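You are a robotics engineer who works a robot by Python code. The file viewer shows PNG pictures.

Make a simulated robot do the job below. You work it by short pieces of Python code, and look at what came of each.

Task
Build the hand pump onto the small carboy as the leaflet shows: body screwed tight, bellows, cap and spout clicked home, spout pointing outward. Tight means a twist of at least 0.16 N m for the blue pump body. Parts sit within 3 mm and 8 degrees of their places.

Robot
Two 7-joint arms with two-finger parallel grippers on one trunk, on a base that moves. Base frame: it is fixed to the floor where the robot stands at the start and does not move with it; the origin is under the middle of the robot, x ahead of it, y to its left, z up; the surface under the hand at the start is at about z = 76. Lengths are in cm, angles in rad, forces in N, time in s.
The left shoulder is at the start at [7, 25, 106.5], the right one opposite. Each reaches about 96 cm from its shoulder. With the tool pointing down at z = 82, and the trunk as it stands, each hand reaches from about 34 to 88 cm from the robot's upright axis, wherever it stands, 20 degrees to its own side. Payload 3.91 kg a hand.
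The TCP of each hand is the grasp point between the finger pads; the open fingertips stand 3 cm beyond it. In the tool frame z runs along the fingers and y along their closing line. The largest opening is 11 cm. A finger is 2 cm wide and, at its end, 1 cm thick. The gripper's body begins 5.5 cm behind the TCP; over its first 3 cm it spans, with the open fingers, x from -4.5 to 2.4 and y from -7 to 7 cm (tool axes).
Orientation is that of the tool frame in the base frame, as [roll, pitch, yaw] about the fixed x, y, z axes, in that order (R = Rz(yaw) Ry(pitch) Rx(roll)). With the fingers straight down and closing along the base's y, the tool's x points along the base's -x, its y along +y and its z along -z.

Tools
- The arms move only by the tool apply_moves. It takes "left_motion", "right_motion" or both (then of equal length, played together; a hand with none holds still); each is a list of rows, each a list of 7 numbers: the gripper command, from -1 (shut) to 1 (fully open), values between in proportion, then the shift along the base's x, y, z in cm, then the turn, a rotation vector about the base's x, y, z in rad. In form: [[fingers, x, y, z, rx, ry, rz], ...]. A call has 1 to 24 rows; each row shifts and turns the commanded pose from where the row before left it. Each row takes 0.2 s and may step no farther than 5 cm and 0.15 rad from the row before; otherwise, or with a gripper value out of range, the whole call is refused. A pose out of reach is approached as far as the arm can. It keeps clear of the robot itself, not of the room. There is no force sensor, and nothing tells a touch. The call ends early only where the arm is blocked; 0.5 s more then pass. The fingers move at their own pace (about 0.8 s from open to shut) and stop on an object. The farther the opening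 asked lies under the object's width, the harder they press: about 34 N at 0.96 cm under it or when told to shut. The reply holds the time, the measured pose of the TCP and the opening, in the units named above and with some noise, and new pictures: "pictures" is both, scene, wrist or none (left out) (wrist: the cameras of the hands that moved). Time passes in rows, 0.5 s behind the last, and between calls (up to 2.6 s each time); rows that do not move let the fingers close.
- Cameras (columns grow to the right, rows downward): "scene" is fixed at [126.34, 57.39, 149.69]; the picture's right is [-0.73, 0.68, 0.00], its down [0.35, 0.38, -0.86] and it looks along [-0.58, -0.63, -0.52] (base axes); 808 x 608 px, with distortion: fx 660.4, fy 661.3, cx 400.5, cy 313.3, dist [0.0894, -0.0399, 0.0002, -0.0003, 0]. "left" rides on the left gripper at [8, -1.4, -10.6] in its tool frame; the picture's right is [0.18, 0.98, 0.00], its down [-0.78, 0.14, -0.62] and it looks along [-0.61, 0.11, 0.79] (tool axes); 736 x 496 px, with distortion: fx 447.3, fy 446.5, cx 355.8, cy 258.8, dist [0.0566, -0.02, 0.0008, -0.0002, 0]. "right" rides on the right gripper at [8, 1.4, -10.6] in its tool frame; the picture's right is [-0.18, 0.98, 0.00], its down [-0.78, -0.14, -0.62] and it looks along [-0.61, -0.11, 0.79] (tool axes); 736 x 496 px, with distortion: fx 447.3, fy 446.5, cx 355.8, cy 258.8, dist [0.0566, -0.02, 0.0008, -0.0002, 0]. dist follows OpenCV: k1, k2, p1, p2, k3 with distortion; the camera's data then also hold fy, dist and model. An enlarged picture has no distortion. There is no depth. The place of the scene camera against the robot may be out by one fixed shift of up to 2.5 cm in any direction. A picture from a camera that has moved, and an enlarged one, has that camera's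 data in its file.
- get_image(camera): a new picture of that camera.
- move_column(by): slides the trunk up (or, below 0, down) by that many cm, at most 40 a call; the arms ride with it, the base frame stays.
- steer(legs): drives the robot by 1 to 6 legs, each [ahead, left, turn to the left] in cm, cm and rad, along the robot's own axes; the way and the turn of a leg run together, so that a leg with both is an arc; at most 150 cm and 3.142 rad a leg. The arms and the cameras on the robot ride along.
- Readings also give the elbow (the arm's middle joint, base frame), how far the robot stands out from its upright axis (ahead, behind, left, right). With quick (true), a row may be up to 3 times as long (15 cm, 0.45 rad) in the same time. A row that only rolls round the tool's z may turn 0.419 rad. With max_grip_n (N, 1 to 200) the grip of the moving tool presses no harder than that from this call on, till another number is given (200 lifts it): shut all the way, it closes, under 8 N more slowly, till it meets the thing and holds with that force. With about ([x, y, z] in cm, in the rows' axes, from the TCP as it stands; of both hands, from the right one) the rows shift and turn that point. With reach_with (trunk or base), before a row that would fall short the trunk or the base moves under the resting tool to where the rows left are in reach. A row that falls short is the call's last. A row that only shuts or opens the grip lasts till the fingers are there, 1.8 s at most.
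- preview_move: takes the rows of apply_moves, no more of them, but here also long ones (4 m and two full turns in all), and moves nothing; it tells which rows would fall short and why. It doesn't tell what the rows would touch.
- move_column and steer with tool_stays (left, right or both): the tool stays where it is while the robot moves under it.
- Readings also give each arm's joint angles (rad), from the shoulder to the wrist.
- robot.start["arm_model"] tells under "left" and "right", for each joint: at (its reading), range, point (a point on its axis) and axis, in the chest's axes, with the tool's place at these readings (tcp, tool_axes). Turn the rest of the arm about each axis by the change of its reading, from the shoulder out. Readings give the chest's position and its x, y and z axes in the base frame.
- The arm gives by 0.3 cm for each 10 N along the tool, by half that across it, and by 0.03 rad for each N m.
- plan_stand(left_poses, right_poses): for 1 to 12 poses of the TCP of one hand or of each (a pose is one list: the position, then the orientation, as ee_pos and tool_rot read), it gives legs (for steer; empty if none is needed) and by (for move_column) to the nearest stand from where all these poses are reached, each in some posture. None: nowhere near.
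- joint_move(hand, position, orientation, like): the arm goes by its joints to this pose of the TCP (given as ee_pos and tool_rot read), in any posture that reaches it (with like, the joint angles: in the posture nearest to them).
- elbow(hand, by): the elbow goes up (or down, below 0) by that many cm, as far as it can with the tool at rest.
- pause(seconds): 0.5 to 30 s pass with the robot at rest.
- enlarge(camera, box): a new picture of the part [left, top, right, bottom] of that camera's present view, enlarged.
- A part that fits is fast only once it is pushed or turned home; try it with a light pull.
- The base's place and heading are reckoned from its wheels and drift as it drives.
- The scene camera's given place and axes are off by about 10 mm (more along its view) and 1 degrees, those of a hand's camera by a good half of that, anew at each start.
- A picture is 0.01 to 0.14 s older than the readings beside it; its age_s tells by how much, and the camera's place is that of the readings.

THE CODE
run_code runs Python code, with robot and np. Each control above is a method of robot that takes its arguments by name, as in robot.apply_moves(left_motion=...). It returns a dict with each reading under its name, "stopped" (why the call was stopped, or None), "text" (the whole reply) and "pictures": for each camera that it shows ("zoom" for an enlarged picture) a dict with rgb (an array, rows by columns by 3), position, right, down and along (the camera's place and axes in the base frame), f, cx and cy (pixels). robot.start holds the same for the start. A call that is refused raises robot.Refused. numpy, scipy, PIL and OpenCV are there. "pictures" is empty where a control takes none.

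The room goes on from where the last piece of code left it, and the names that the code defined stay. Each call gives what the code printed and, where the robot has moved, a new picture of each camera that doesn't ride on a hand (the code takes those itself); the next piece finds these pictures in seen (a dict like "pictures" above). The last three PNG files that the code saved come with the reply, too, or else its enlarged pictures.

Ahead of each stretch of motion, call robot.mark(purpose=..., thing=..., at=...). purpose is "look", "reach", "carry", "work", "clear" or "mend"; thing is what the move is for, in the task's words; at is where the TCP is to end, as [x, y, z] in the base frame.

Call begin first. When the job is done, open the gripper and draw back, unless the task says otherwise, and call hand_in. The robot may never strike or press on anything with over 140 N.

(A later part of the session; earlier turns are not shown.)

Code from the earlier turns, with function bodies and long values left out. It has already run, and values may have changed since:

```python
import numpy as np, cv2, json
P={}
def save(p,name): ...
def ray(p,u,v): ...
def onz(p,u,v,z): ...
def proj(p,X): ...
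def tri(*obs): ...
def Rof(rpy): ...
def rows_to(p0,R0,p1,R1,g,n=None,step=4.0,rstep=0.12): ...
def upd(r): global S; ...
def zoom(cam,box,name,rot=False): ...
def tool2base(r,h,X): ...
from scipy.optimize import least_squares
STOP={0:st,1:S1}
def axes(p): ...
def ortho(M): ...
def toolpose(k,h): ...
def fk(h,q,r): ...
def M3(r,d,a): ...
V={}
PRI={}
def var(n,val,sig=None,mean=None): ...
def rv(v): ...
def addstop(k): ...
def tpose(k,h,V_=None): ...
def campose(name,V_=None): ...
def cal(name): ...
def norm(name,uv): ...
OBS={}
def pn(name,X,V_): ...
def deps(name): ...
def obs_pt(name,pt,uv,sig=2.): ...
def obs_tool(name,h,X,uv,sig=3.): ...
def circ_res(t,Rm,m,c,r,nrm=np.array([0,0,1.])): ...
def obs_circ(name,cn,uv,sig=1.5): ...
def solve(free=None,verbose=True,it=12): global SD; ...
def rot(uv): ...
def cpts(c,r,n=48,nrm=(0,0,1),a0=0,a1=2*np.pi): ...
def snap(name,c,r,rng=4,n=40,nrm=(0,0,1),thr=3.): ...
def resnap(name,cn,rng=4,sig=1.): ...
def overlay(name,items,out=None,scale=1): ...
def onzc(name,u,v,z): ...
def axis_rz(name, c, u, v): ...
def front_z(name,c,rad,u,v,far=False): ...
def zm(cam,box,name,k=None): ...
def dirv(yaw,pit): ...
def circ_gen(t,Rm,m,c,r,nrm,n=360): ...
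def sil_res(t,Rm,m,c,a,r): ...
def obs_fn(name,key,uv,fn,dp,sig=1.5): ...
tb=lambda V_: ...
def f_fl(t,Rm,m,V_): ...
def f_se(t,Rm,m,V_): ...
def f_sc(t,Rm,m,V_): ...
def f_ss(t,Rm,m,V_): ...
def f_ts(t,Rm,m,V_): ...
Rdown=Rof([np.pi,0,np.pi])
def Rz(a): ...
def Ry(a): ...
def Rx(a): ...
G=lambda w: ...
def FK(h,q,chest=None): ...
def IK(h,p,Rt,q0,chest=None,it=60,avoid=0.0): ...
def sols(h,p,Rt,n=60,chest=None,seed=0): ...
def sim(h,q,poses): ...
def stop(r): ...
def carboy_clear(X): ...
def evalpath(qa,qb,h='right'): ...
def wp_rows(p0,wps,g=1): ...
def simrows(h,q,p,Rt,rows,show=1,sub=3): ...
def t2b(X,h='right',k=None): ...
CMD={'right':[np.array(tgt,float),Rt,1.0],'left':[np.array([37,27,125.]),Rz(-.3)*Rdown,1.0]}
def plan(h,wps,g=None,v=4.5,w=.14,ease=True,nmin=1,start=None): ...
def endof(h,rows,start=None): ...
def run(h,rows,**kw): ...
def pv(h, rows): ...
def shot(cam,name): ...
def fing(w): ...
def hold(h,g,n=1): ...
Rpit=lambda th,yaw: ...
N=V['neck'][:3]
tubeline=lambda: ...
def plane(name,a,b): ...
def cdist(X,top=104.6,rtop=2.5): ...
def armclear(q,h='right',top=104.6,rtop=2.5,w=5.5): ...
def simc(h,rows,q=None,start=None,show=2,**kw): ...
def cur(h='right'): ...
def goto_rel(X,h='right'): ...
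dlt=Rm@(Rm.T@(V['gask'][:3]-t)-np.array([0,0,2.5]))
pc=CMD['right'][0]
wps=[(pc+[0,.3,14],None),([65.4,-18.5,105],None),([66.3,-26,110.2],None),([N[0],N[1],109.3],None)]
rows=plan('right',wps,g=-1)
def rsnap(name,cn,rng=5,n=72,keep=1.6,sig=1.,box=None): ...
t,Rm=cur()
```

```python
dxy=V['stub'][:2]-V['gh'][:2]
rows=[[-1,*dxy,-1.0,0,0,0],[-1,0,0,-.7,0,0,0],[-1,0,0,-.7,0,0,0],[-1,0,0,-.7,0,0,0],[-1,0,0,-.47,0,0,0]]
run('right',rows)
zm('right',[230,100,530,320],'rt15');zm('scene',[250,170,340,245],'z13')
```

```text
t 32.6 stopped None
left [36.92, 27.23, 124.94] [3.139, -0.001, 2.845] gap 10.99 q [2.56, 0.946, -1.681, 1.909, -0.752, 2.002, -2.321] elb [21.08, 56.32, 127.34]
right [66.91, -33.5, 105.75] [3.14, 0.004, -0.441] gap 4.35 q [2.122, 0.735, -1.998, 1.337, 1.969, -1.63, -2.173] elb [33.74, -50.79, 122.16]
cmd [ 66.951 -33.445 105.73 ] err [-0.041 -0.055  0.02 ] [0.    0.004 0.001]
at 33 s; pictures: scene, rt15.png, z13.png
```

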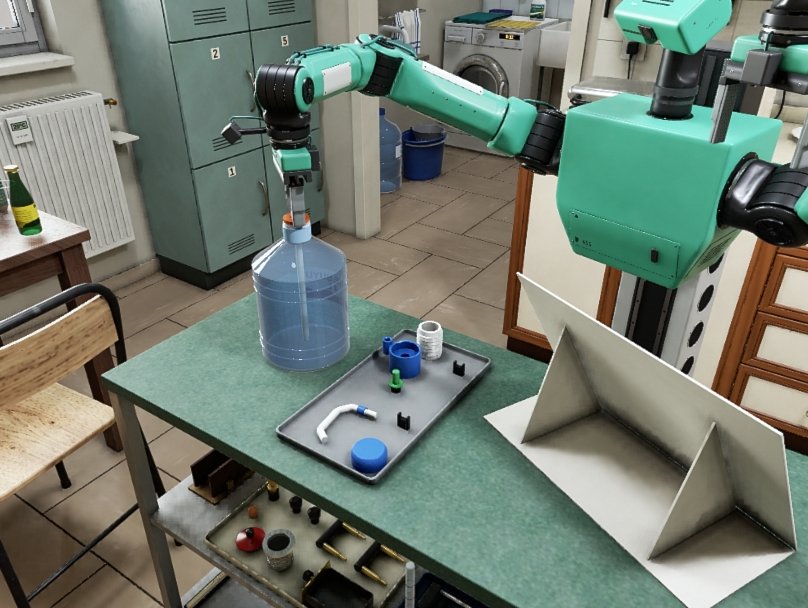

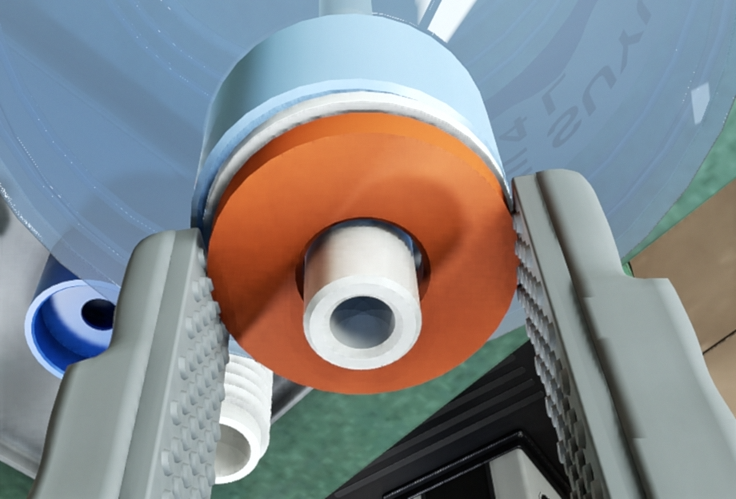

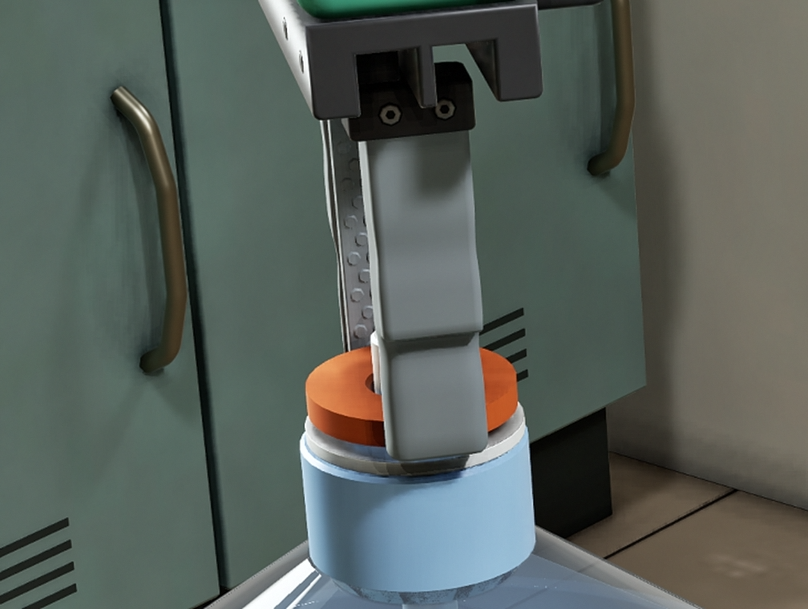

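```python
var('bodyfloor',[58.23,-14.69,79.5]);obs_pt('rt11','bodyfloor',(420.5,362));obs_pt('rt1','bodyfloor',(373,229));obs_pt('lt1','bodyfloor',rot([(368,164)])[0])
solve(verbose=False);print(V['bodyfloor'],V['body'])
Bc=V['body'][:3].copy();Rb=Rz(2.58)*Rdown
robot.mark(purpose='clear',thing='orange gasket',at=[66.9,-33.4,110])
run('right',hold('right',G(7.0)),max_grip_n=200)
robot.mark(purpose='reach',thing='blue pump body',at=[Bc[0],Bc[1],81.2])
pc=CMD['right'][0]
wps=[(pc+[0,0,3.5],None),([63.5,-24,109.5],None),([59.2,-16,100],Rb),(np.r_[Bc[:2]+[-.03,.07],86.2],Rb)]
rows=plan('right',wps,g=G(7.0))
simc('right',rows+[[0,0,0,-5,0,0,0]],show=1,w=7)
```

```text
bad []
[ 58.229 -14.689  79.364] [ 58.225 -14.681  80.969   2.946]
t 33.2 stopped None
left [36.92, 27.23, 124.95] [3.139, -0.001, 2.845] gap 10.99 q [2.56, 0.946, -1.681, 1.909, -0.752, 2.002, -2.321] elb [21.08, 56.32, 127.34]
right [66.95, -33.65, 105.66] [3.139, 0.005, -0.443] gap 6.97 q [2.122, 0.735, -1.998, 1.333, 1.969, -1.632, -2.176] elb [33.91, -50.31, 122.07]
cmd [ 66.951 -33.445 105.73 ] err [-0.001 -0.205 -0.07 ] [-0.     0.006 -0.001]
0 [ 66.951 -33.445 108.209] [ 2.137  0.714 -1.989  1.291  1.983 -1.664 -2.193] [ 34. -50. 123.] 0.01 [17.5  9.1 13.6  2.2]
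1 [ 65.948 -30.519 109.423] [ 2.158  0.688 -1.975  1.331  2.006 -1.671 -2.128] [ 34. -49. 124.] 0.01 [18.7 10.3 14.   1.8]
2 [ 64.551 -26.631 109.486] [ 2.168  0.659 -1.962  1.397  2.029 -1.653 -2.036] [ 34. -48. 125.] 0.0 [19.2 10.4 13.8  2.6]
3 [ 62.962 -22.847 109.279] [ 2.177  0.627 -1.951  1.462  2.051 -1.628 -1.931] [ 35. -47. 125.] 0.0 [19.9 10.8 13.9  5.8]
4 [ 61.404 -19.808 107.013] [ 2.166  0.608 -1.956  1.546  2.053 -1.569 -1.808] [ 35. -46. 125.] 0.0 [18.7 10.5 12.4  8.8]
5 [ 60.131 -17.53  103.82 ] [ 2.141  0.593 -1.971  1.621  2.036 -1.499 -1.703] [ 36. -46. 125.] 0.0 [16.8 10.7 10.7  7.9]
6 [ 59.215 -16.022 100.102] [ 2.105  0.581 -1.995  1.681  2.004 -1.426 -1.61 ] [ 37. -45. 124.] 0.0 [14.7 11.5  9.   7.7]
7 [ 58.714 -15.312  96.064] [ 2.058  0.575 -2.022  1.722  1.958 -1.356 -1.568] [ 38. -45. 122.] 0.0 [12.3  8.9  7.9  8.4]
8 [ 58.375 -14.85   91.974] [ 2.007  0.565 -2.052  1.749  1.906 -1.289 -1.534] [ 39. -45. 121.] 0.0 [10.   7.2  6.5  8.9]
9 [ 58.21  -14.631  87.852] [ 1.952  0.554 -2.083  1.759  1.852 -1.225 -1.508] [ 40. -44. 119.] 0.0 [8.1 7.1 3.5 9.2]
10 [ 58.195 -14.611  86.2  ] [ 1.928  0.549 -2.096  1.759  1.83  -1.201 -1.5  ] [ 40. -44. 118.] 0.0 [7.4 7.1 2.7 9.2]
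11 [ 58.195 -14.611  81.2  ] [ 1.855  0.53  -2.134  1.746  1.765 -1.128 -1.479] [ 41. -44. 116.] 0.0 [5.7 7.1 2.2 9.2]
at 33 s; pictures: scene
```

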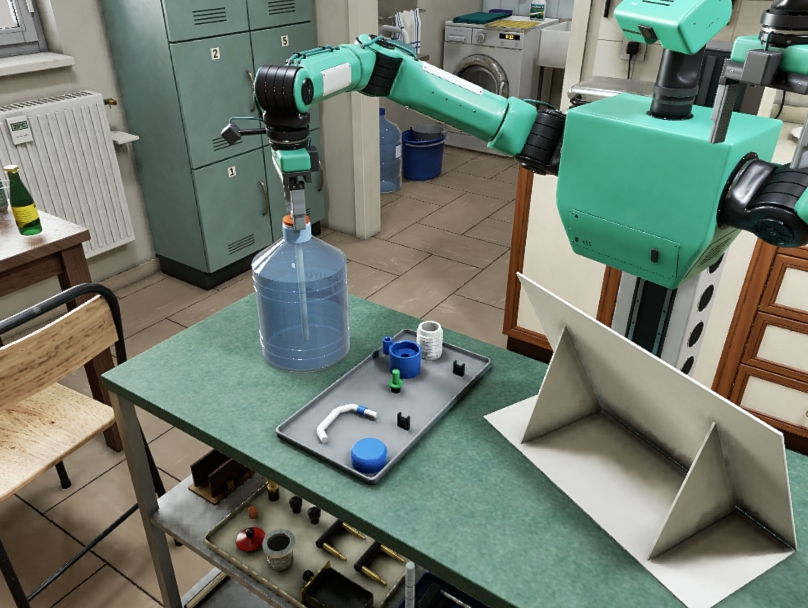

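```python
if pv('right',rows):
    run('right',rows)
    zm('right',[210,90,560,340],'rt16');zm('scene',[355,310,455,400],'z14');zm('scene',[255,190,345,255],'z15')
    print(rsnap('rt16','body',8));solve(verbose=False)
    t,Rm=cur();print('body in tool',Rm.T@(V['body'][:3]-t),Rm.T@(V['sock']-t),V['body'])
    overlay('rt16',[cpts(V['body'],V['body'][3]),V['sock']]);overlay('z14',[t2b(fing(7.16))])
```

```text
every row is in reach
t 36.4 stopped None
left [37.16, 27.16, 124.97] [3.139, -0.001, 2.845] gap 10.99 q [2.56, 0.946, -1.681, 1.909, -0.752, 2.002, -2.321] elb [21.08, 56.32, 127.34]
right [58.16, -14.7, 86.14] [3.137, -0.002, -0.564] gap 6.97 q [1.95, 0.545, -2.114, 1.772, 1.836, -1.192, -1.491] elb [39.98, -44.25, 118.53]
cmd [ 58.195 -14.611  86.2  ] err [-0.035 -0.089 -0.06 ] [-0.005  0.001 -0.002]
(22, 49)
bad []
body in tool [-0.095 -0.063  5.29 ] [2.666 2.837 4.692] [ 58.201 -14.67   80.945   2.935]
at 36 s; pictures: scene, z15.png, rt16_o.png, z14_o.png
```

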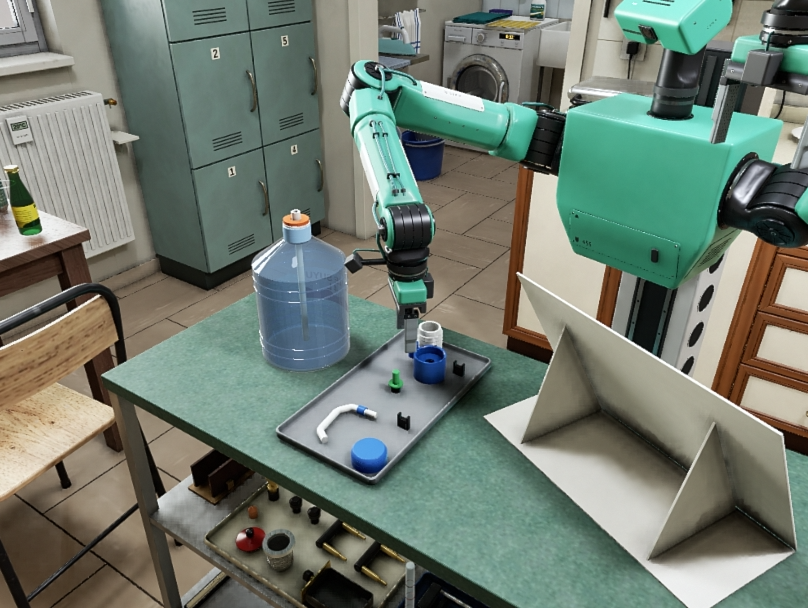

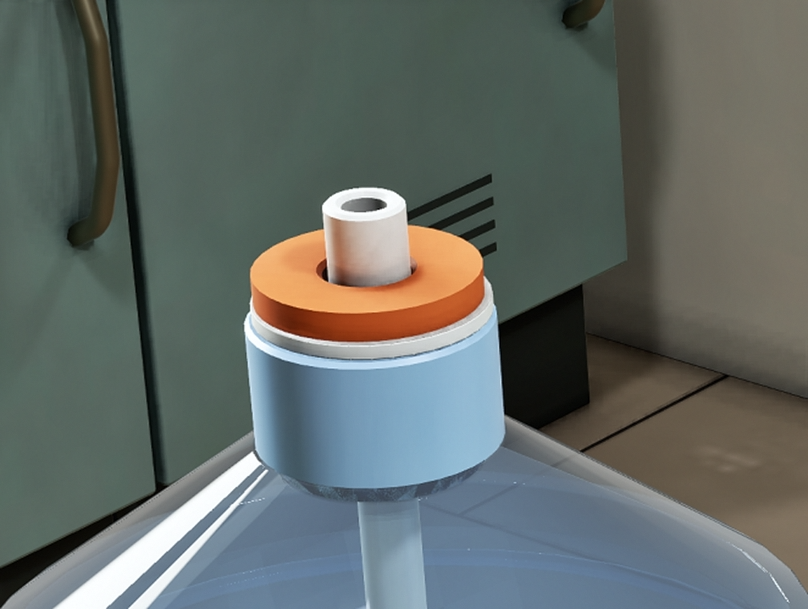

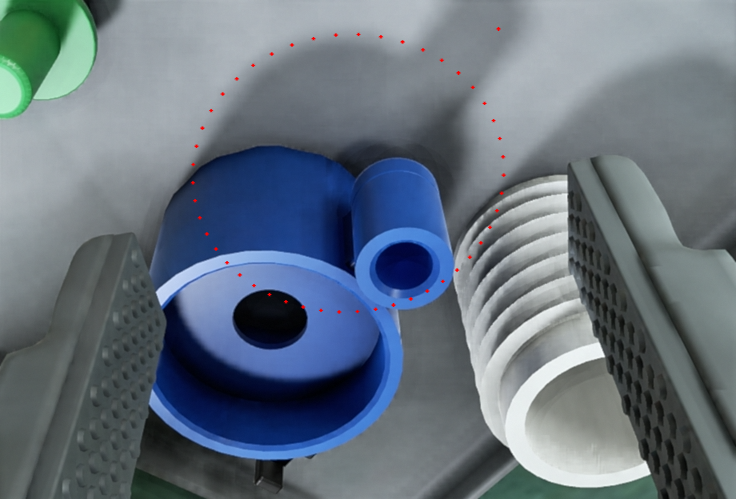

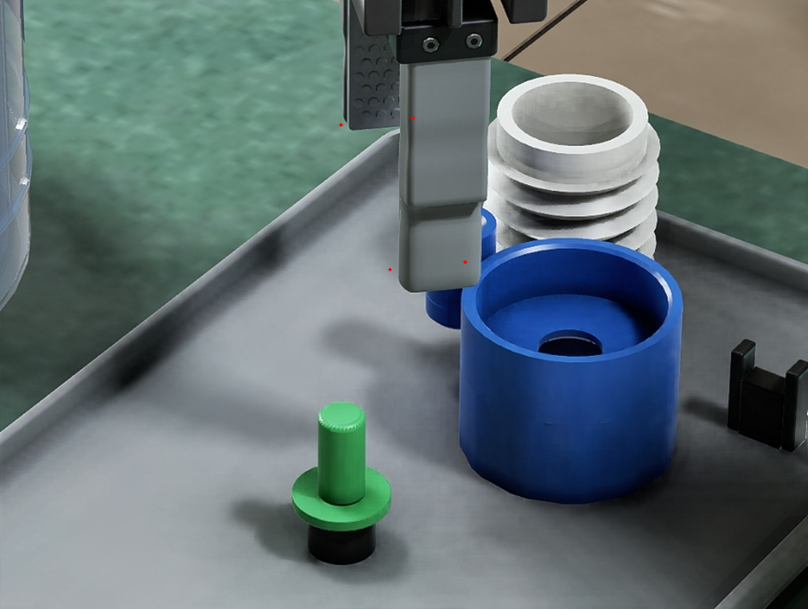

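```python
del OBS[('rt16','body')];V[f'n_right{max(STOP)}'][:]=0;solve(verbose=False)
var('body2',np.r_[onzc('z14',571,299,80.97),2.946]);PRI['body2']=(V['body2'].copy(),np.array([9,9,.2,.02]))
obs_circ('z14','body2',[(461,300),(570,238),(683,298),(571,361)],2)
obs_circ('rt16','body2',[(280,251),(403,350),(280,459),(190,274),(180,432)],2)
var('sock2',[55,-14,81.6]);obs_pt('rt16','sock2',(404,268));OBS['sock2z']=(lambda V_:np.array([(V_['sock2'][2]-V_['sock'][2])/.03]),['sock2','sock'])
solve(verbose=False)
print(rsnap('z14','body2',4),rsnap('rt16','body2',4));solve(verbose=False)
print(V['body2'],V['sock2'],V['body'],V['bell'],V['valve'])
dd=V['sock2']-V['body2'][:3];print('socket dir',np.degrees(np.arctan2(dd[1],dd[0])),np.hypot(*dd[:2]))
overlay('rt16',[cpts(V['body2'],2.946),V['sock2'],cpts(V['bell'],V['bell'][3]),V['valve']]);overlay('z14',[t2b(fing(7.16)),cpts(V['body2'],2.946),cpts(V['bell'],V['bell'][3]),V['valve']])
zm('scene',[270,310,500,490],'z16');overlay('z16',[cpts(V['cap'],V['cap'][3]),V['plug'],V['tip'],V['collar']])
```

```text
bad []
bad []
(60, 69) (53, 62)
bad []
[ 56.058 -10.472  80.944   2.952] [ 56.361 -14.504  81.584] [ 58.227 -14.684  80.97    2.946] [ 51.063 -15.483  82.376   1.684] [ 63.727 -11.207  80.508]
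socket dir -85.69518800955213 4.042773043550106
at 36 s; pictures: z14_o.png, z16.png, z16_o.png
```

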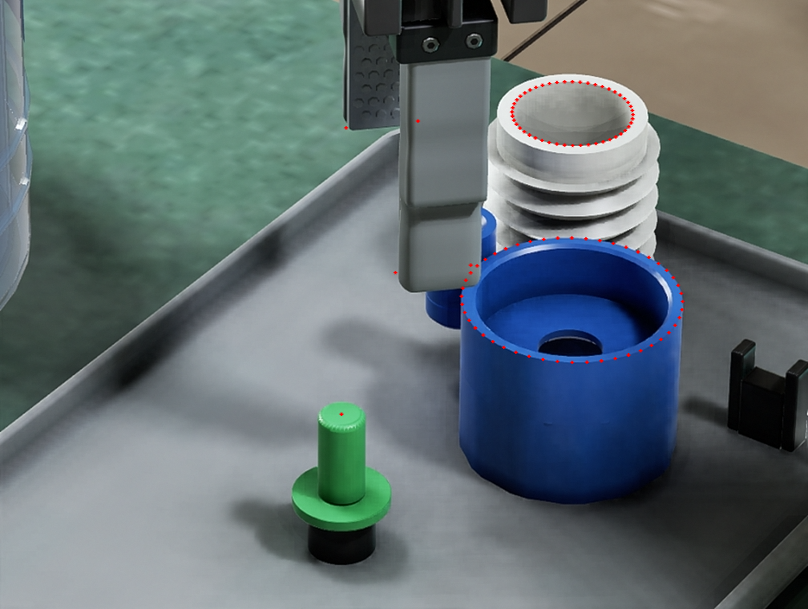

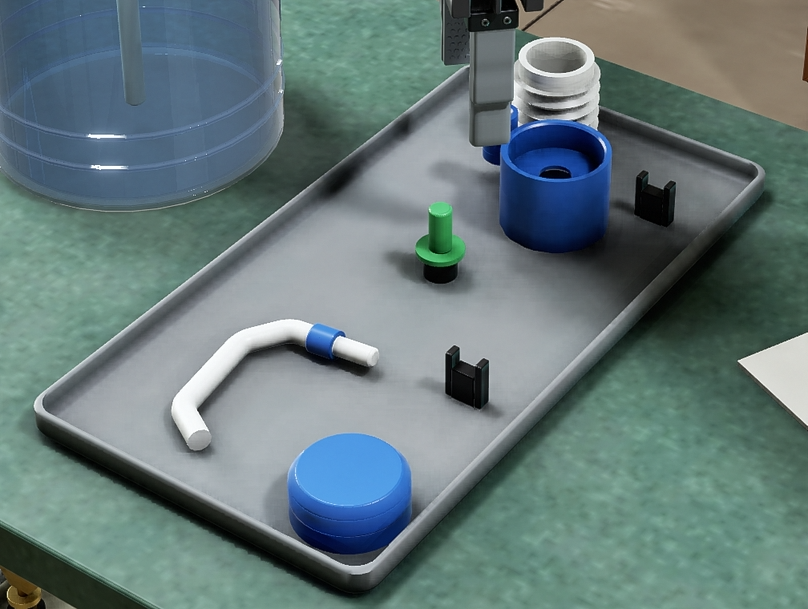

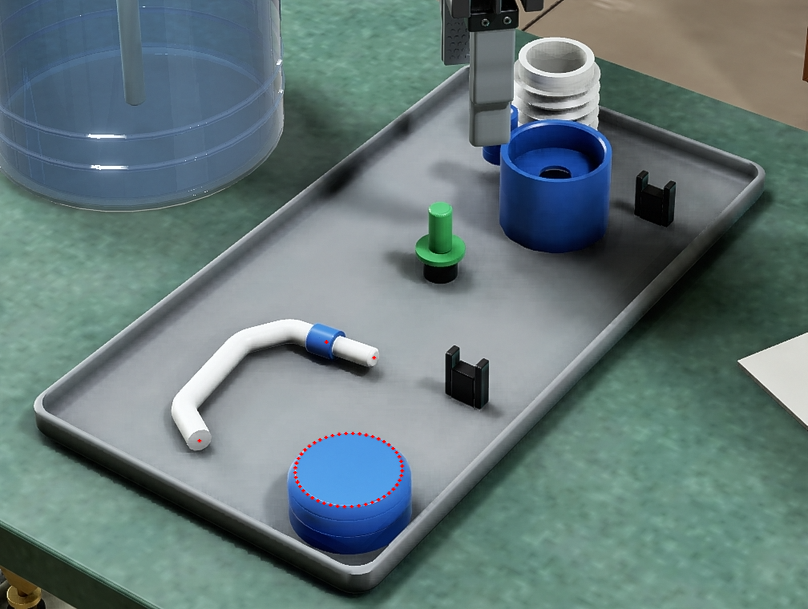

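```python
print('cradle',onzc('z14',742,345,79.3),onzc('z14',798,366,79.3))
Bc=V['body2'][:3].copy();Rb=Rz(1.63)*Rdown
robot.mark(purpose='mend',thing='blue pump body, which has shifted',at=[Bc[0],Bc[1],81.2])
pc=CMD['right'][0];end=np.r_[Bc[:2]+[0,.07],85.8]
rows=plan('right',[((pc+end)/2+[0,0,.8],Rz(2.1)*Rdown),(end,Rb)],g=G(7.0))
if pv('right',rows):
    run('right',rows)
    zm('right',[210,90,560,340],'rt17');zm('scene',[380,300,480,400],'z17')
    overlay('rt17',[cpts(V['body2'],2.946),V['sock2']]);overlay('z17',[t2b(fing(7.16)),cpts(V['body2'],2.946)])
```

```text
cradle [52.511 -7.473 79.3  ] [52.127 -5.79  79.3  ]
every row is in reach
t 38.5 stopped None
left [37.15, 27.17, 124.97] [3.139, -0.001, 2.845] gap 10.99 q [2.56, 0.946, -1.681, 1.909, -0.752, 2.0, -2.321] elb [21.08, 56.32, 127.34]
right [55.99, -10.38, 85.95] [-3.139, 0.001, -1.512] gap 6.97 q [2.018, 0.433, -2.189, 1.81, 1.899, -1.093, -0.459] elb [40.92, -40.64, 121.57]
cmd [ 56.058 -10.402  85.8  ] err [-0.068  0.022  0.15 ] [ 0.001 -0.003 -0.   ]
at 38 s; pictures: scene, z17.png, rt17_o.png, z17_o.png
```

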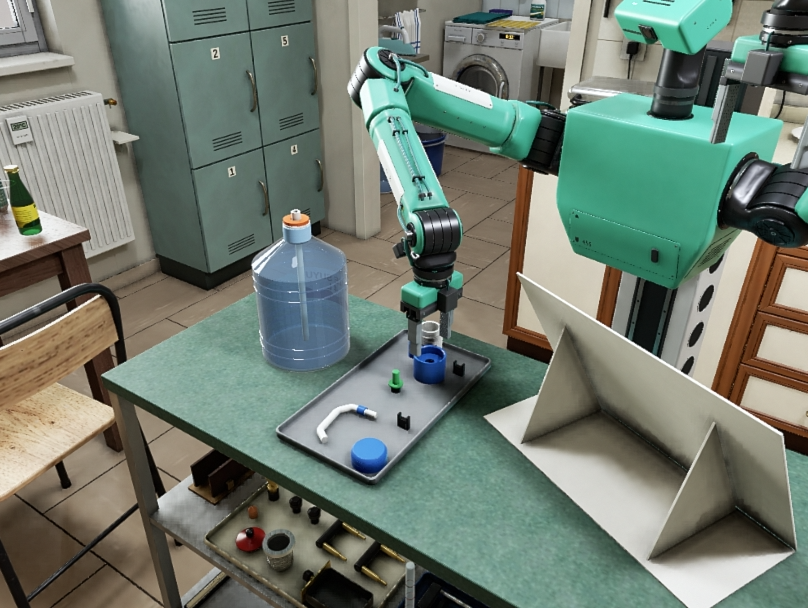

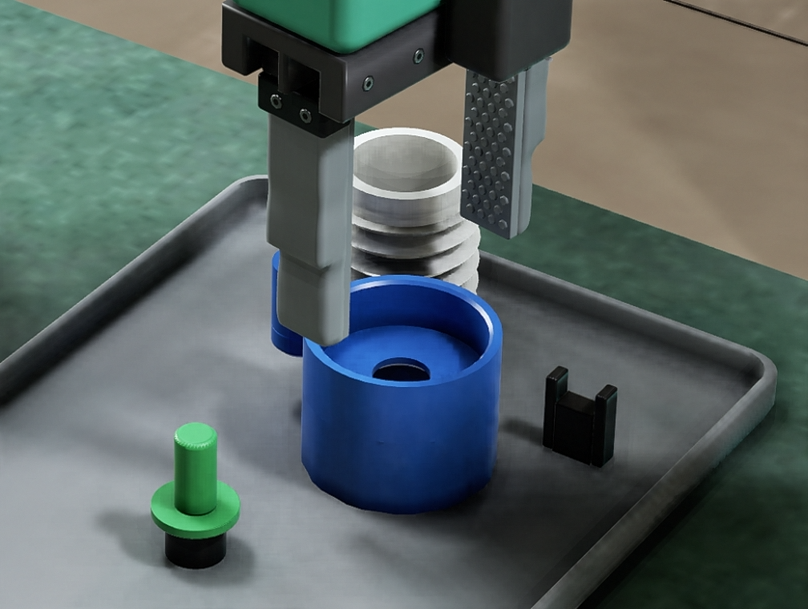

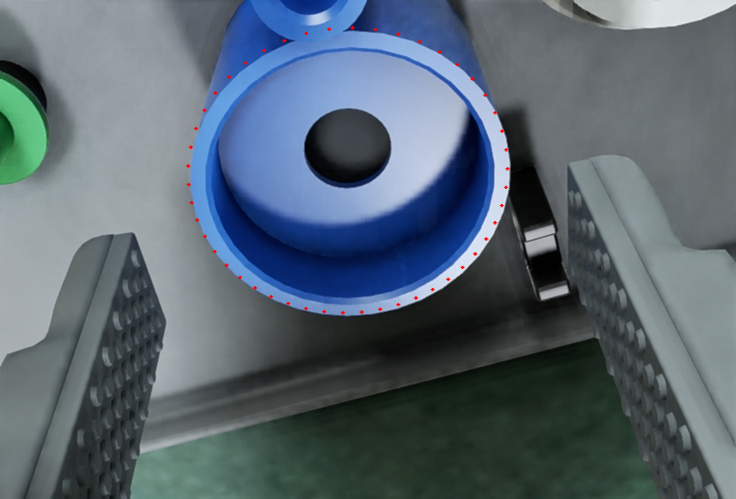

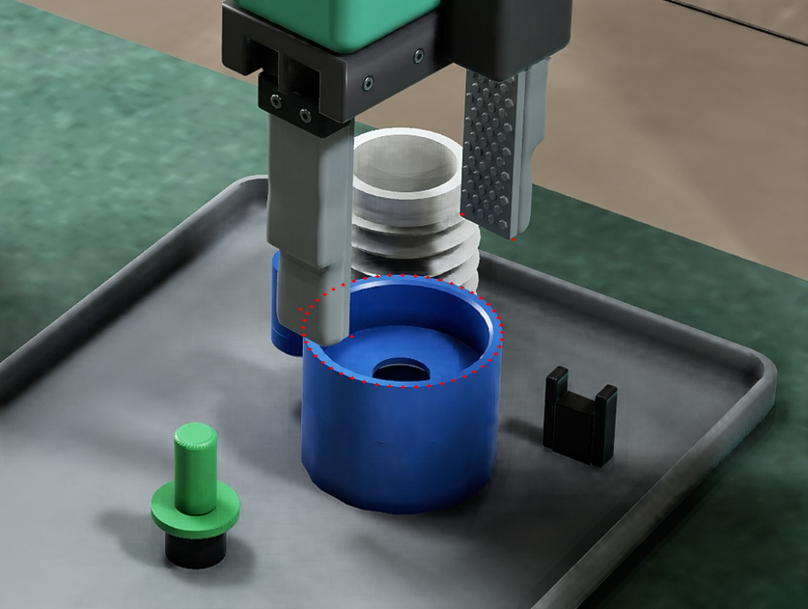

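```python
print(rsnap('rt17','body2',6));obs_tool('z17','right',[-1,6.97/2,3],(512,239),2);solve(verbose=False)
t,Rm=cur();bt=Rm.T@(V['body2'][:3]-t);print(bt)
robot.mark(purpose='reach',thing='blue pump body',at=[Bc[0],Bc[1],81.0])
dlt=Rm@(bt-np.array([0,0,0.1]))
rows=plan('right',[(CMD['right'][0]+dlt,None)],v=2.4)
run('right',rows+hold('right',G(7))+hold('right',-1),max_grip_n=10)
zm('right',[200,120,570,400],'rt18');zm('scene',[380,300,480,400],'z18')
```

```text
(70, 71)
bad []
[ 0.045 -0.017  4.98 ]
t 41.1 stopped None
left [37.17, 27.17, 124.97] [3.139, -0.001, 2.845] gap 10.99 q [2.56, 0.946, -1.681, 1.909, -0.752, 2.002, -2.321] elb [21.08, 56.32, 127.34]
right [56.34, -10.31, 80.9] [3.141, -0.004, -1.512] gap 5.77 q [1.897, 0.433, -2.169, 1.785, 1.791, -1.079, -0.422] elb [42.36, -40.12, 117.29]
cmd [ 56.091 -10.442  80.92 ] err [ 0.249  0.132 -0.02 ] [-0.004  0.    -0.   ]
at 41 s; pictures: scene, rt18.png, z18.png
```

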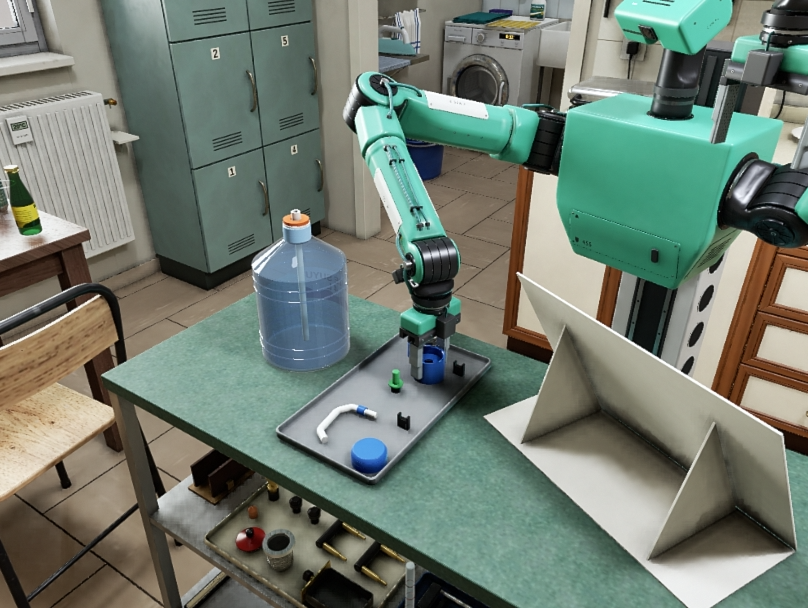

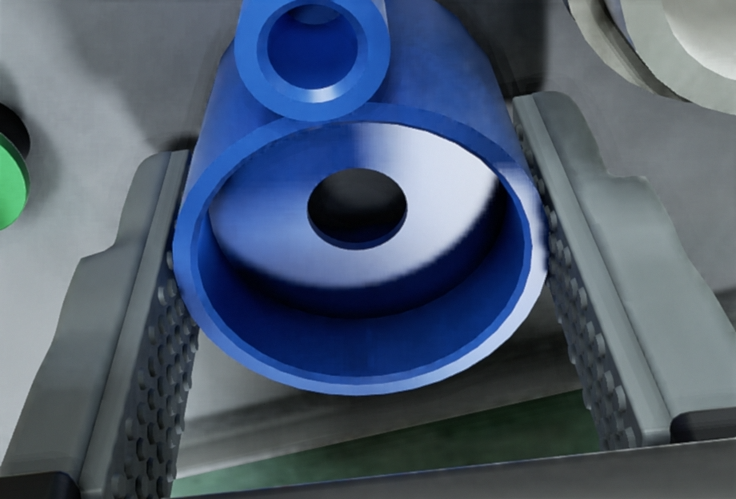

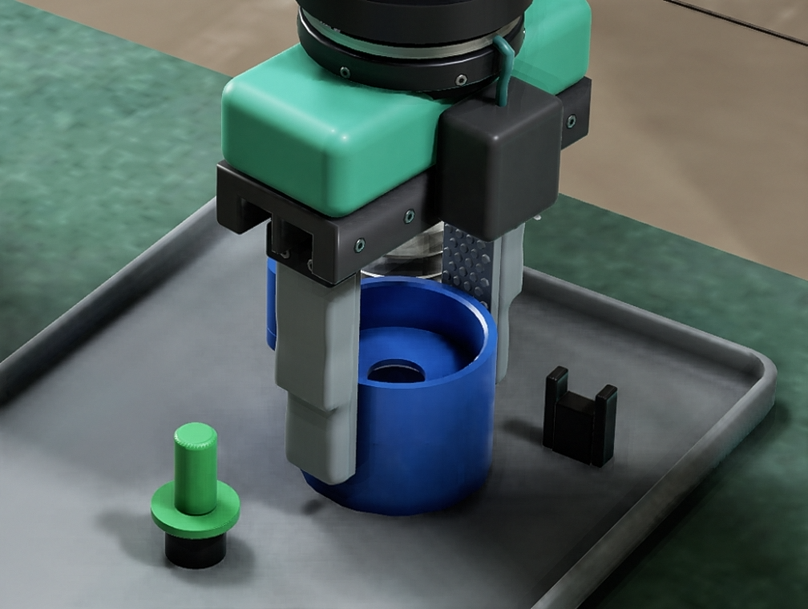

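```python
robot.mark(purpose='carry',thing='blue pump body onto the neck',at=[67.05,-33.45,106])
pc=CMD['right'][0];N=V['neck'][:3].copy()
Rs0=Rz(3.38)*Rdown
wps=[(pc+[0,0,6],Rb),([57,-12,99],Rz(2.15)*Rdown),([60,-19,109.5],Rz(2.75)*Rdown),([64,-27.5,111.5],Rz(3.15)*Rdown),([N[0],N[1],110.4],Rs0)]
rows=plan('right',wps,g=-1)
qq,e=simc('right',rows+[[-1,0,0,-4,0,0,0]],show=2,w=6)
if pv('right',rows+[[-1,0,0,-5,0,0,0]]):
    run('right',rows)
    zm('right',[200,30,570,400],'rt19');zm('scene',[250,165,345,245],'z19')
```

```text
0 [ 56.091 -10.442  83.587] [ 1.928  0.449 -2.149  1.792  1.826 -1.11  -0.443] [ 42. -41. 119.] 0.01 [ 9.7 12.8  6.8 14.7]
2 [ 56.228 -10.664  91.411] [ 2.025  0.486 -2.066  1.79   1.925 -1.24  -0.66 ] [ 40. -42. 122.] 0.02 [12.8 13.8  8.5 15.1]
4 [ 56.821 -11.676  97.576] [ 2.079  0.521 -1.988  1.751  1.986 -1.364 -0.987] [ 38. -43. 123.] 0.01 [15.5 15.2 10.6 14.5]
6 [ 57.731 -13.619 103.305] [ 2.12   0.557 -1.918  1.687  2.028 -1.489 -1.328] [ 37. -44. 124.] 0.01 [18.2 16.3 12.1 12.4]
8 [ 59.233 -17.229 108.259] [ 2.146  0.602 -1.864  1.597  2.041 -1.613 -1.699] [ 36. -46. 125.] 0.01 [20.4 13.8 14.6 12. ]
10 [ 61.354 -21.968 110.634] [ 2.139  0.65  -1.833  1.502  2.012 -1.698 -2.09 ] [ 35. -47. 124.] 0.02 [21.  12.2 15.8  7.5]
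12 [ 64.433 -28.372 111.467] [ 2.111  0.696 -1.819  1.367  1.954 -1.76  -2.531] [ 35. -49. 123.] 0.0 [20.4 12.4 16.3  3.9]
14 [ 67.058 -33.444 110.4  ] [ 2.071  0.719 -1.822  1.251  1.901 -1.772 -2.862] [ 35. -50. 121.] 0.01 [19.  11.3 15.6  3.3]
15 [ 67.058 -33.444 106.4  ] [ 2.027  0.748 -1.837  1.312  1.88  -1.707 -2.84 ] [ 35. -51. 120.] 0.02 [15.5  7.3 12.   1.6]
every row is in reach
t 45.3 stopped None
left [37.16, 27.09, 124.99] [3.139, -0.001, 2.845] gap 10.99 q [2.562, 0.944, -1.681, 1.908, -0.752, 2.002, -2.321] elb [20.96, 56.28, 127.39]
right [67.22, -33.61, 110.51] [3.141, 0.001, 0.238] gap 5.77 q [2.084, 0.721, -1.82, 1.257, 1.902, -1.778, -2.855] elb [34.77, -49.72, 121.65]
cmd [ 67.058 -33.444 110.4  ] err [ 0.162 -0.166  0.11 ] [-0.001  0.001 -0.   ]
at 45 s; pictures: scene, rt19.png, z19.png
```

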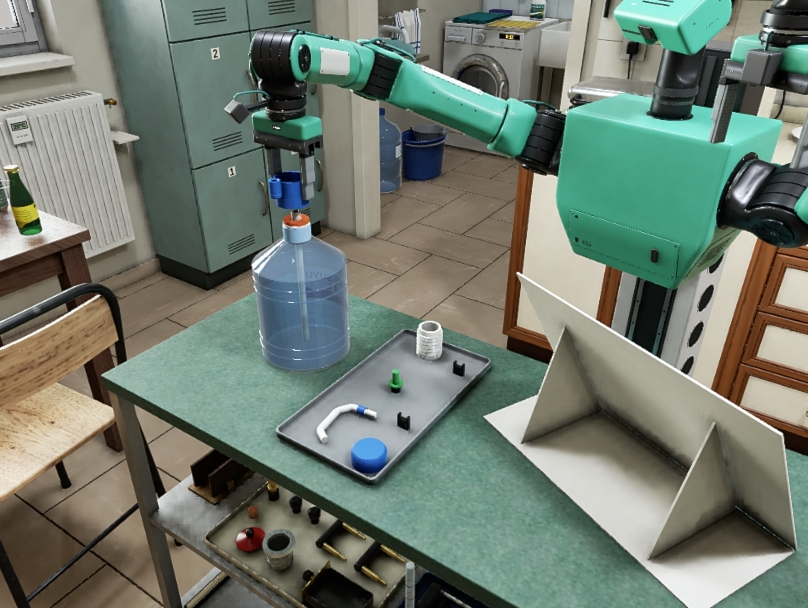

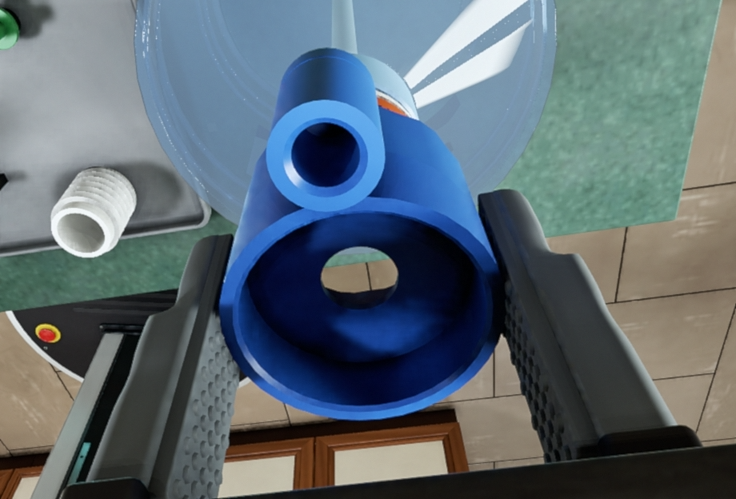

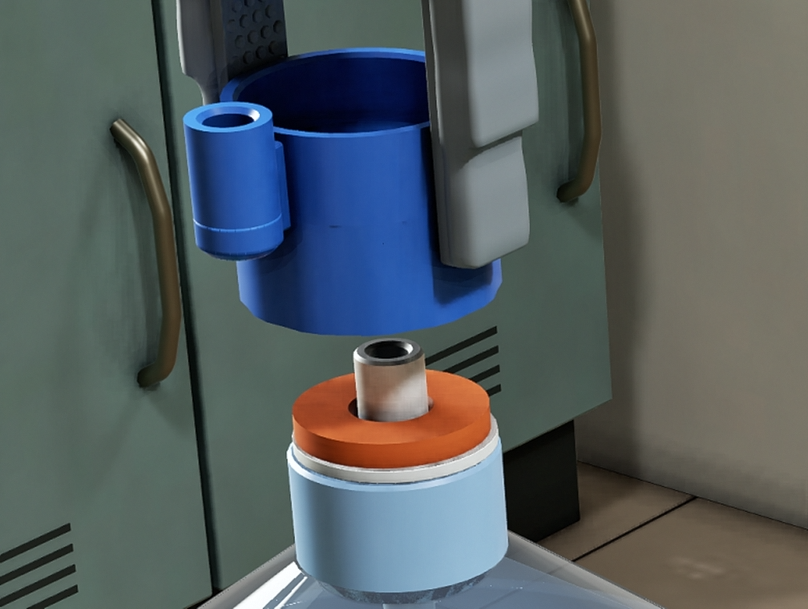

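```python
t,Rm=cur();var('bh',np.r_[t+Rm@[0,0,0],2.946]);PRI['bh']=(V['bh'].copy(),np.array([9,9,.3,.01]))
obs_circ('rt19','bh',[(221,320),(260,232),(400,200),(480,248),(460,390),(360,419),(270,392)],2)
obs_circ('z19','bh',[(221,95),(300,55),(380,48),(330,139),(420,131)],2)
solve(verbose=False);print(rsnap('rt19','bh',4),rsnap('z19','bh',3))
var('gs',[N[0],N[1],103.08,2.25]);PRI['gs']=(V['gs'].copy(),np.array([9,9,.3,.01]))
print(rsnap('z19','gs',6),rsnap('z15','gs',6));obs_pt('z19','stub',(389,350),1.5)
solve(verbose=False)
t,Rm=cur();print(V['bh'],Rm.T@(V['bh'][:3]-t),V['gs'],V['stub'],V['neck'],V[f'n_right{max(STOP)}'])
N=V['neck'][:3].copy()
overlay('rt19',[cpts(V['bh'],2.946),cpts(V['bh'][:3]-[0,0,1.6],.95,20),cpts(N-[0,0,2.62],2.45),cpts(N-[0,0,7.3],8.52,90)])
overlay('z19',[cpts(V['bh'],2.946),cpts(V['bh'][:3]-[0,0,4.57],2.946),cpts(N-[0,0,2.62],2.45),cpts(V['gs'],2.25)])
```

```text
bad []
(62, 67) (36, 53)
(55, 64) (61, 64)
bad []
[ 67.337 -33.557 110.632   2.935] [ 0.156 -0.007 -0.123] [ 67.001 -33.554 103.112   2.251] [ 66.992 -33.469 104.482] [ 67.07  -33.449 102.184   1.99 ] [-0.034  0.009 -0.001  0.    -0.     0.   ]
at 45 s; pictures: rt19_o.png, z19_o.png
```

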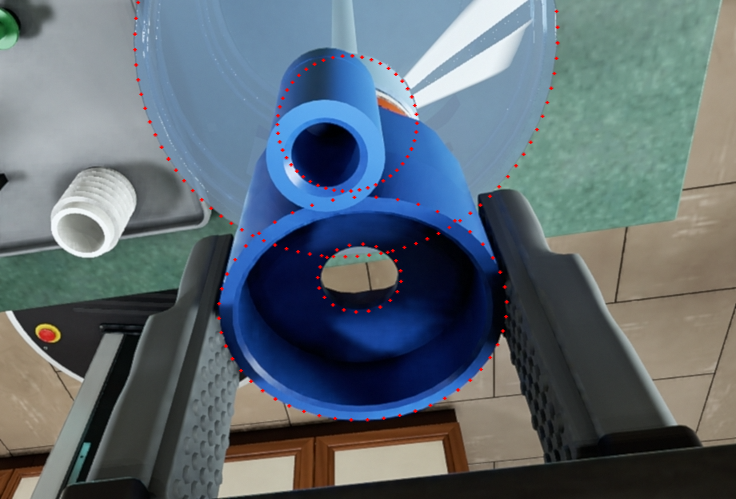

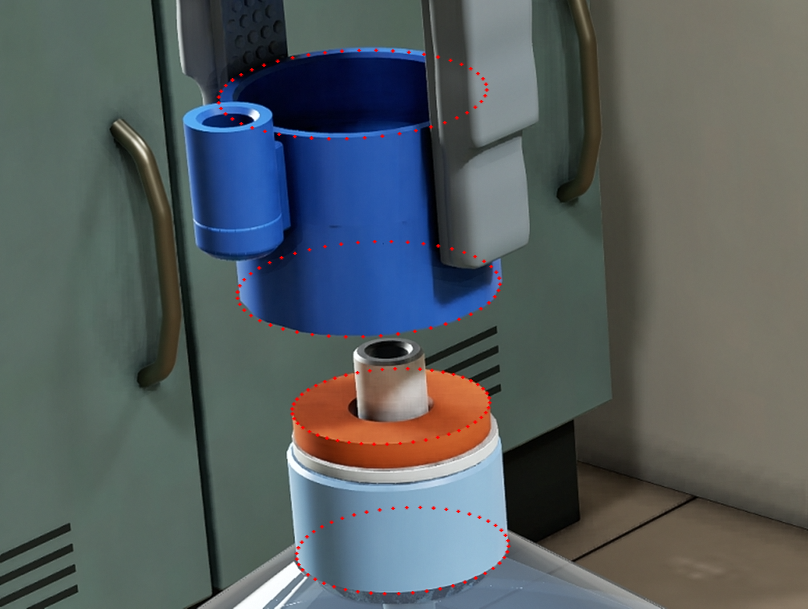

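```python
bt=Rm.T@(V['bh'][:3]-t)
dxy=(N[:2]*.7+V['stub'][:2]*.3)-V['bh'][:2];print(dxy)
rows=[[-1,*dxy,-1.5,0,0,0],[-1,0,0,-1.2,0,0,0],[-1,0,0,-.7,0,0,0],[-1,0,0,-.6,0,0,0],[-1,0,0,-.6,0,0,0]]
run('right',rows)
def bodymeas(tag,snapscene=True):
    zm('right',[200,30,570,400],'rb'+tag);zm('scene',[250,175,345,255],'zb'+tag)
    t,Rm=cur();n='bh'+tag;var(n,np.r_[t+Rm@bt,2.94]);PRI[n]=(V[n].copy(),np.array([.3,.3,.5,.005]))
    print(rsnap('rb'+tag,n,7))
    if snapscene: print(rsnap('zb'+tag,n,6))
    solve(free=[n,f'n_right{max(STOP)}'],verbose=False);t,Rm=cur()
    print('body',V[n],'in tool',Rm.T@(V[n][:3]-t))
    overlay('rb'+tag,[cpts(V[n],2.94)]);overlay('zb'+tag,[cpts(V[n],2.94),cpts(V[n][:3]-[0,0,4.57],2.94),cpts(N-[0,0,2.62],2.45)])
bodymeas('1')
```

```text
[-0.29   0.102]
t 46.8 stopped None
left [37.21, 27.06, 124.97] [3.139, -0.001, 2.845] gap 10.99 q [2.562, 0.944, -1.681, 1.908, -0.752, 2.002, -2.321] elb [20.96, 56.28, 127.39]
right [66.86, -33.49, 105.76] [3.142, -0.002, 0.235] gap 5.78 q [2.021, 0.761, -1.815, 1.342, 1.864, -1.712, -2.817] elb [34.67, -51.19, 119.29]
cmd [ 66.768 -33.342 105.8  ] err [ 0.092 -0.148 -0.04 ] [ 0.001 -0.002 -0.003]
(58, 70)
(33, 57)
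bad []
body [ 66.977 -33.458 105.914   2.932] in tool [ 0.169 -0.006 -0.114]
at 47 s; pictures: scene, zb1.png, rb1_o.png, zb1_o.png
```

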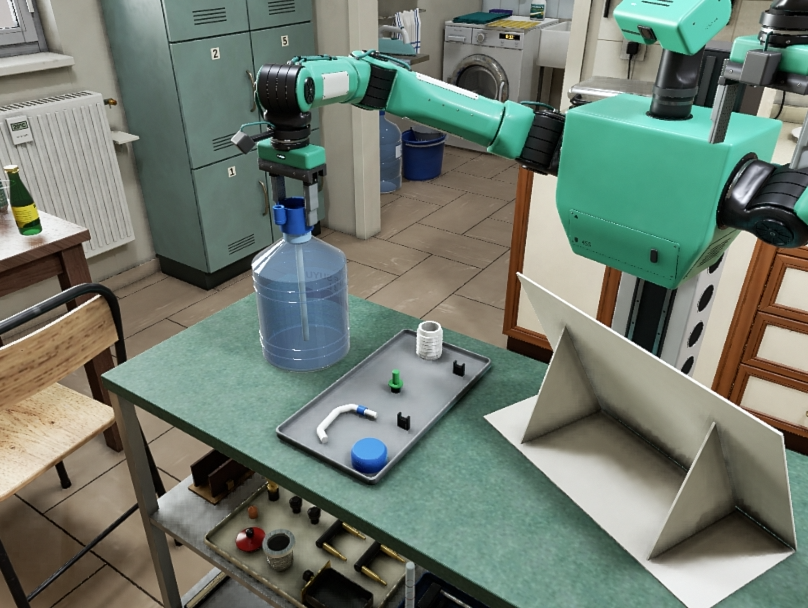

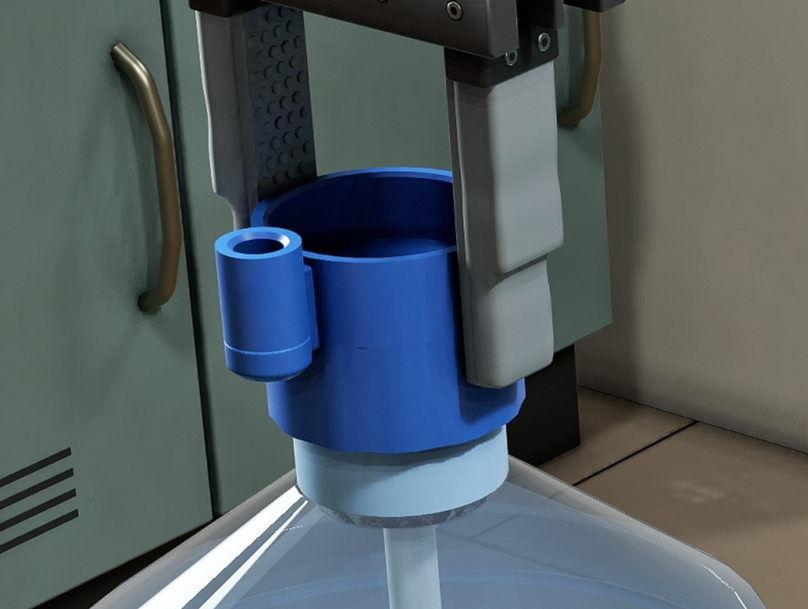

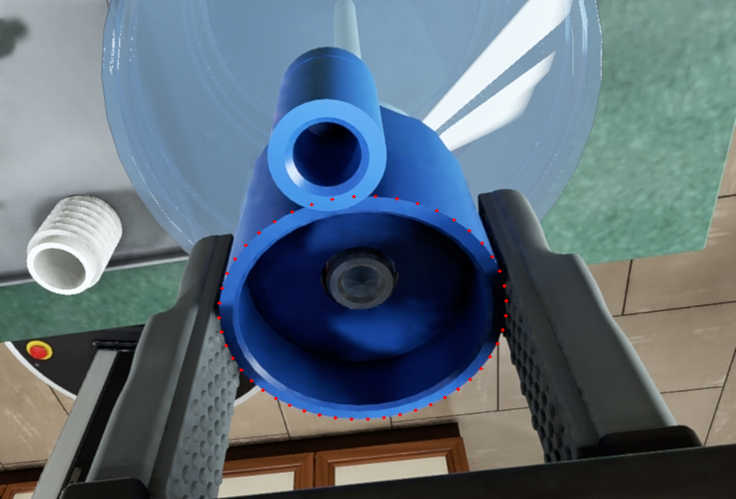

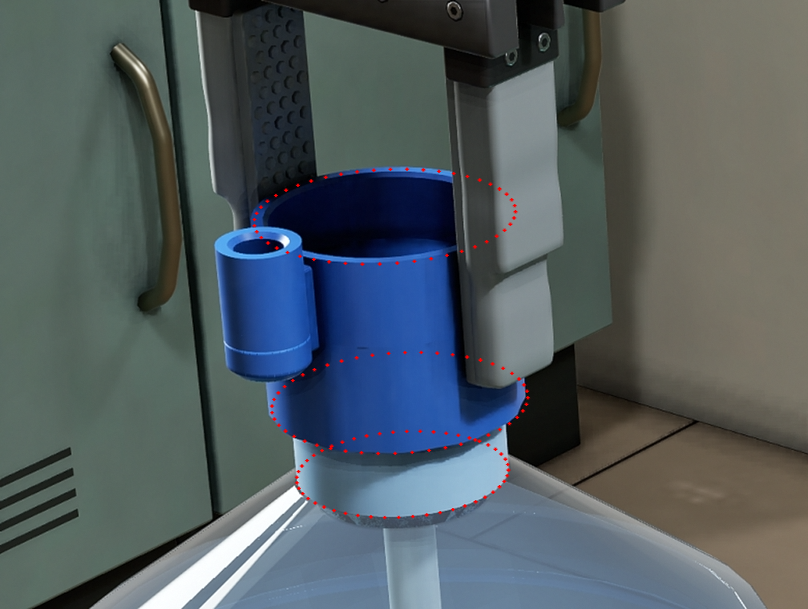

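```python
robot.mark(purpose='work',thing='screw the blue pump body tight',at=[67.05,-33.45,105])
run('right',[[-1,0,0,-.35,0,0,0],[-1,0,0,-.35,0,0,0]])
bodymeas('2')
zm('scene',[235,230,375,385],'sc1')
```

```text
t 47.3 stopped None
left [36.97, 27.12, 124.92] [3.139, -0.001, 2.845] gap 10.99 q [2.56, 0.946, -1.681, 1.911, -0.754, 2.0, -2.321] elb [20.79, 56.12, 127.25]
right [66.84, -33.5, 105.73] [3.14, -0.005, 0.237] gap 5.79 q [2.028, 0.761, -1.831, 1.342, 1.869, -1.698, -2.82] elb [34.32, -51.18, 119.48]
cmd [ 66.768 -33.342 105.1  ] err [ 0.072 -0.158  0.63 ] [-0.    -0.005 -0.001]
(57, 71)
(34, 59)
bad []
body [ 66.957 -33.457 105.914   2.933] in tool [ 0.183 -0.004 -0.135]
at 47 s; pictures: scene, rb2_o.png, zb2_o.png, sc1.png
```

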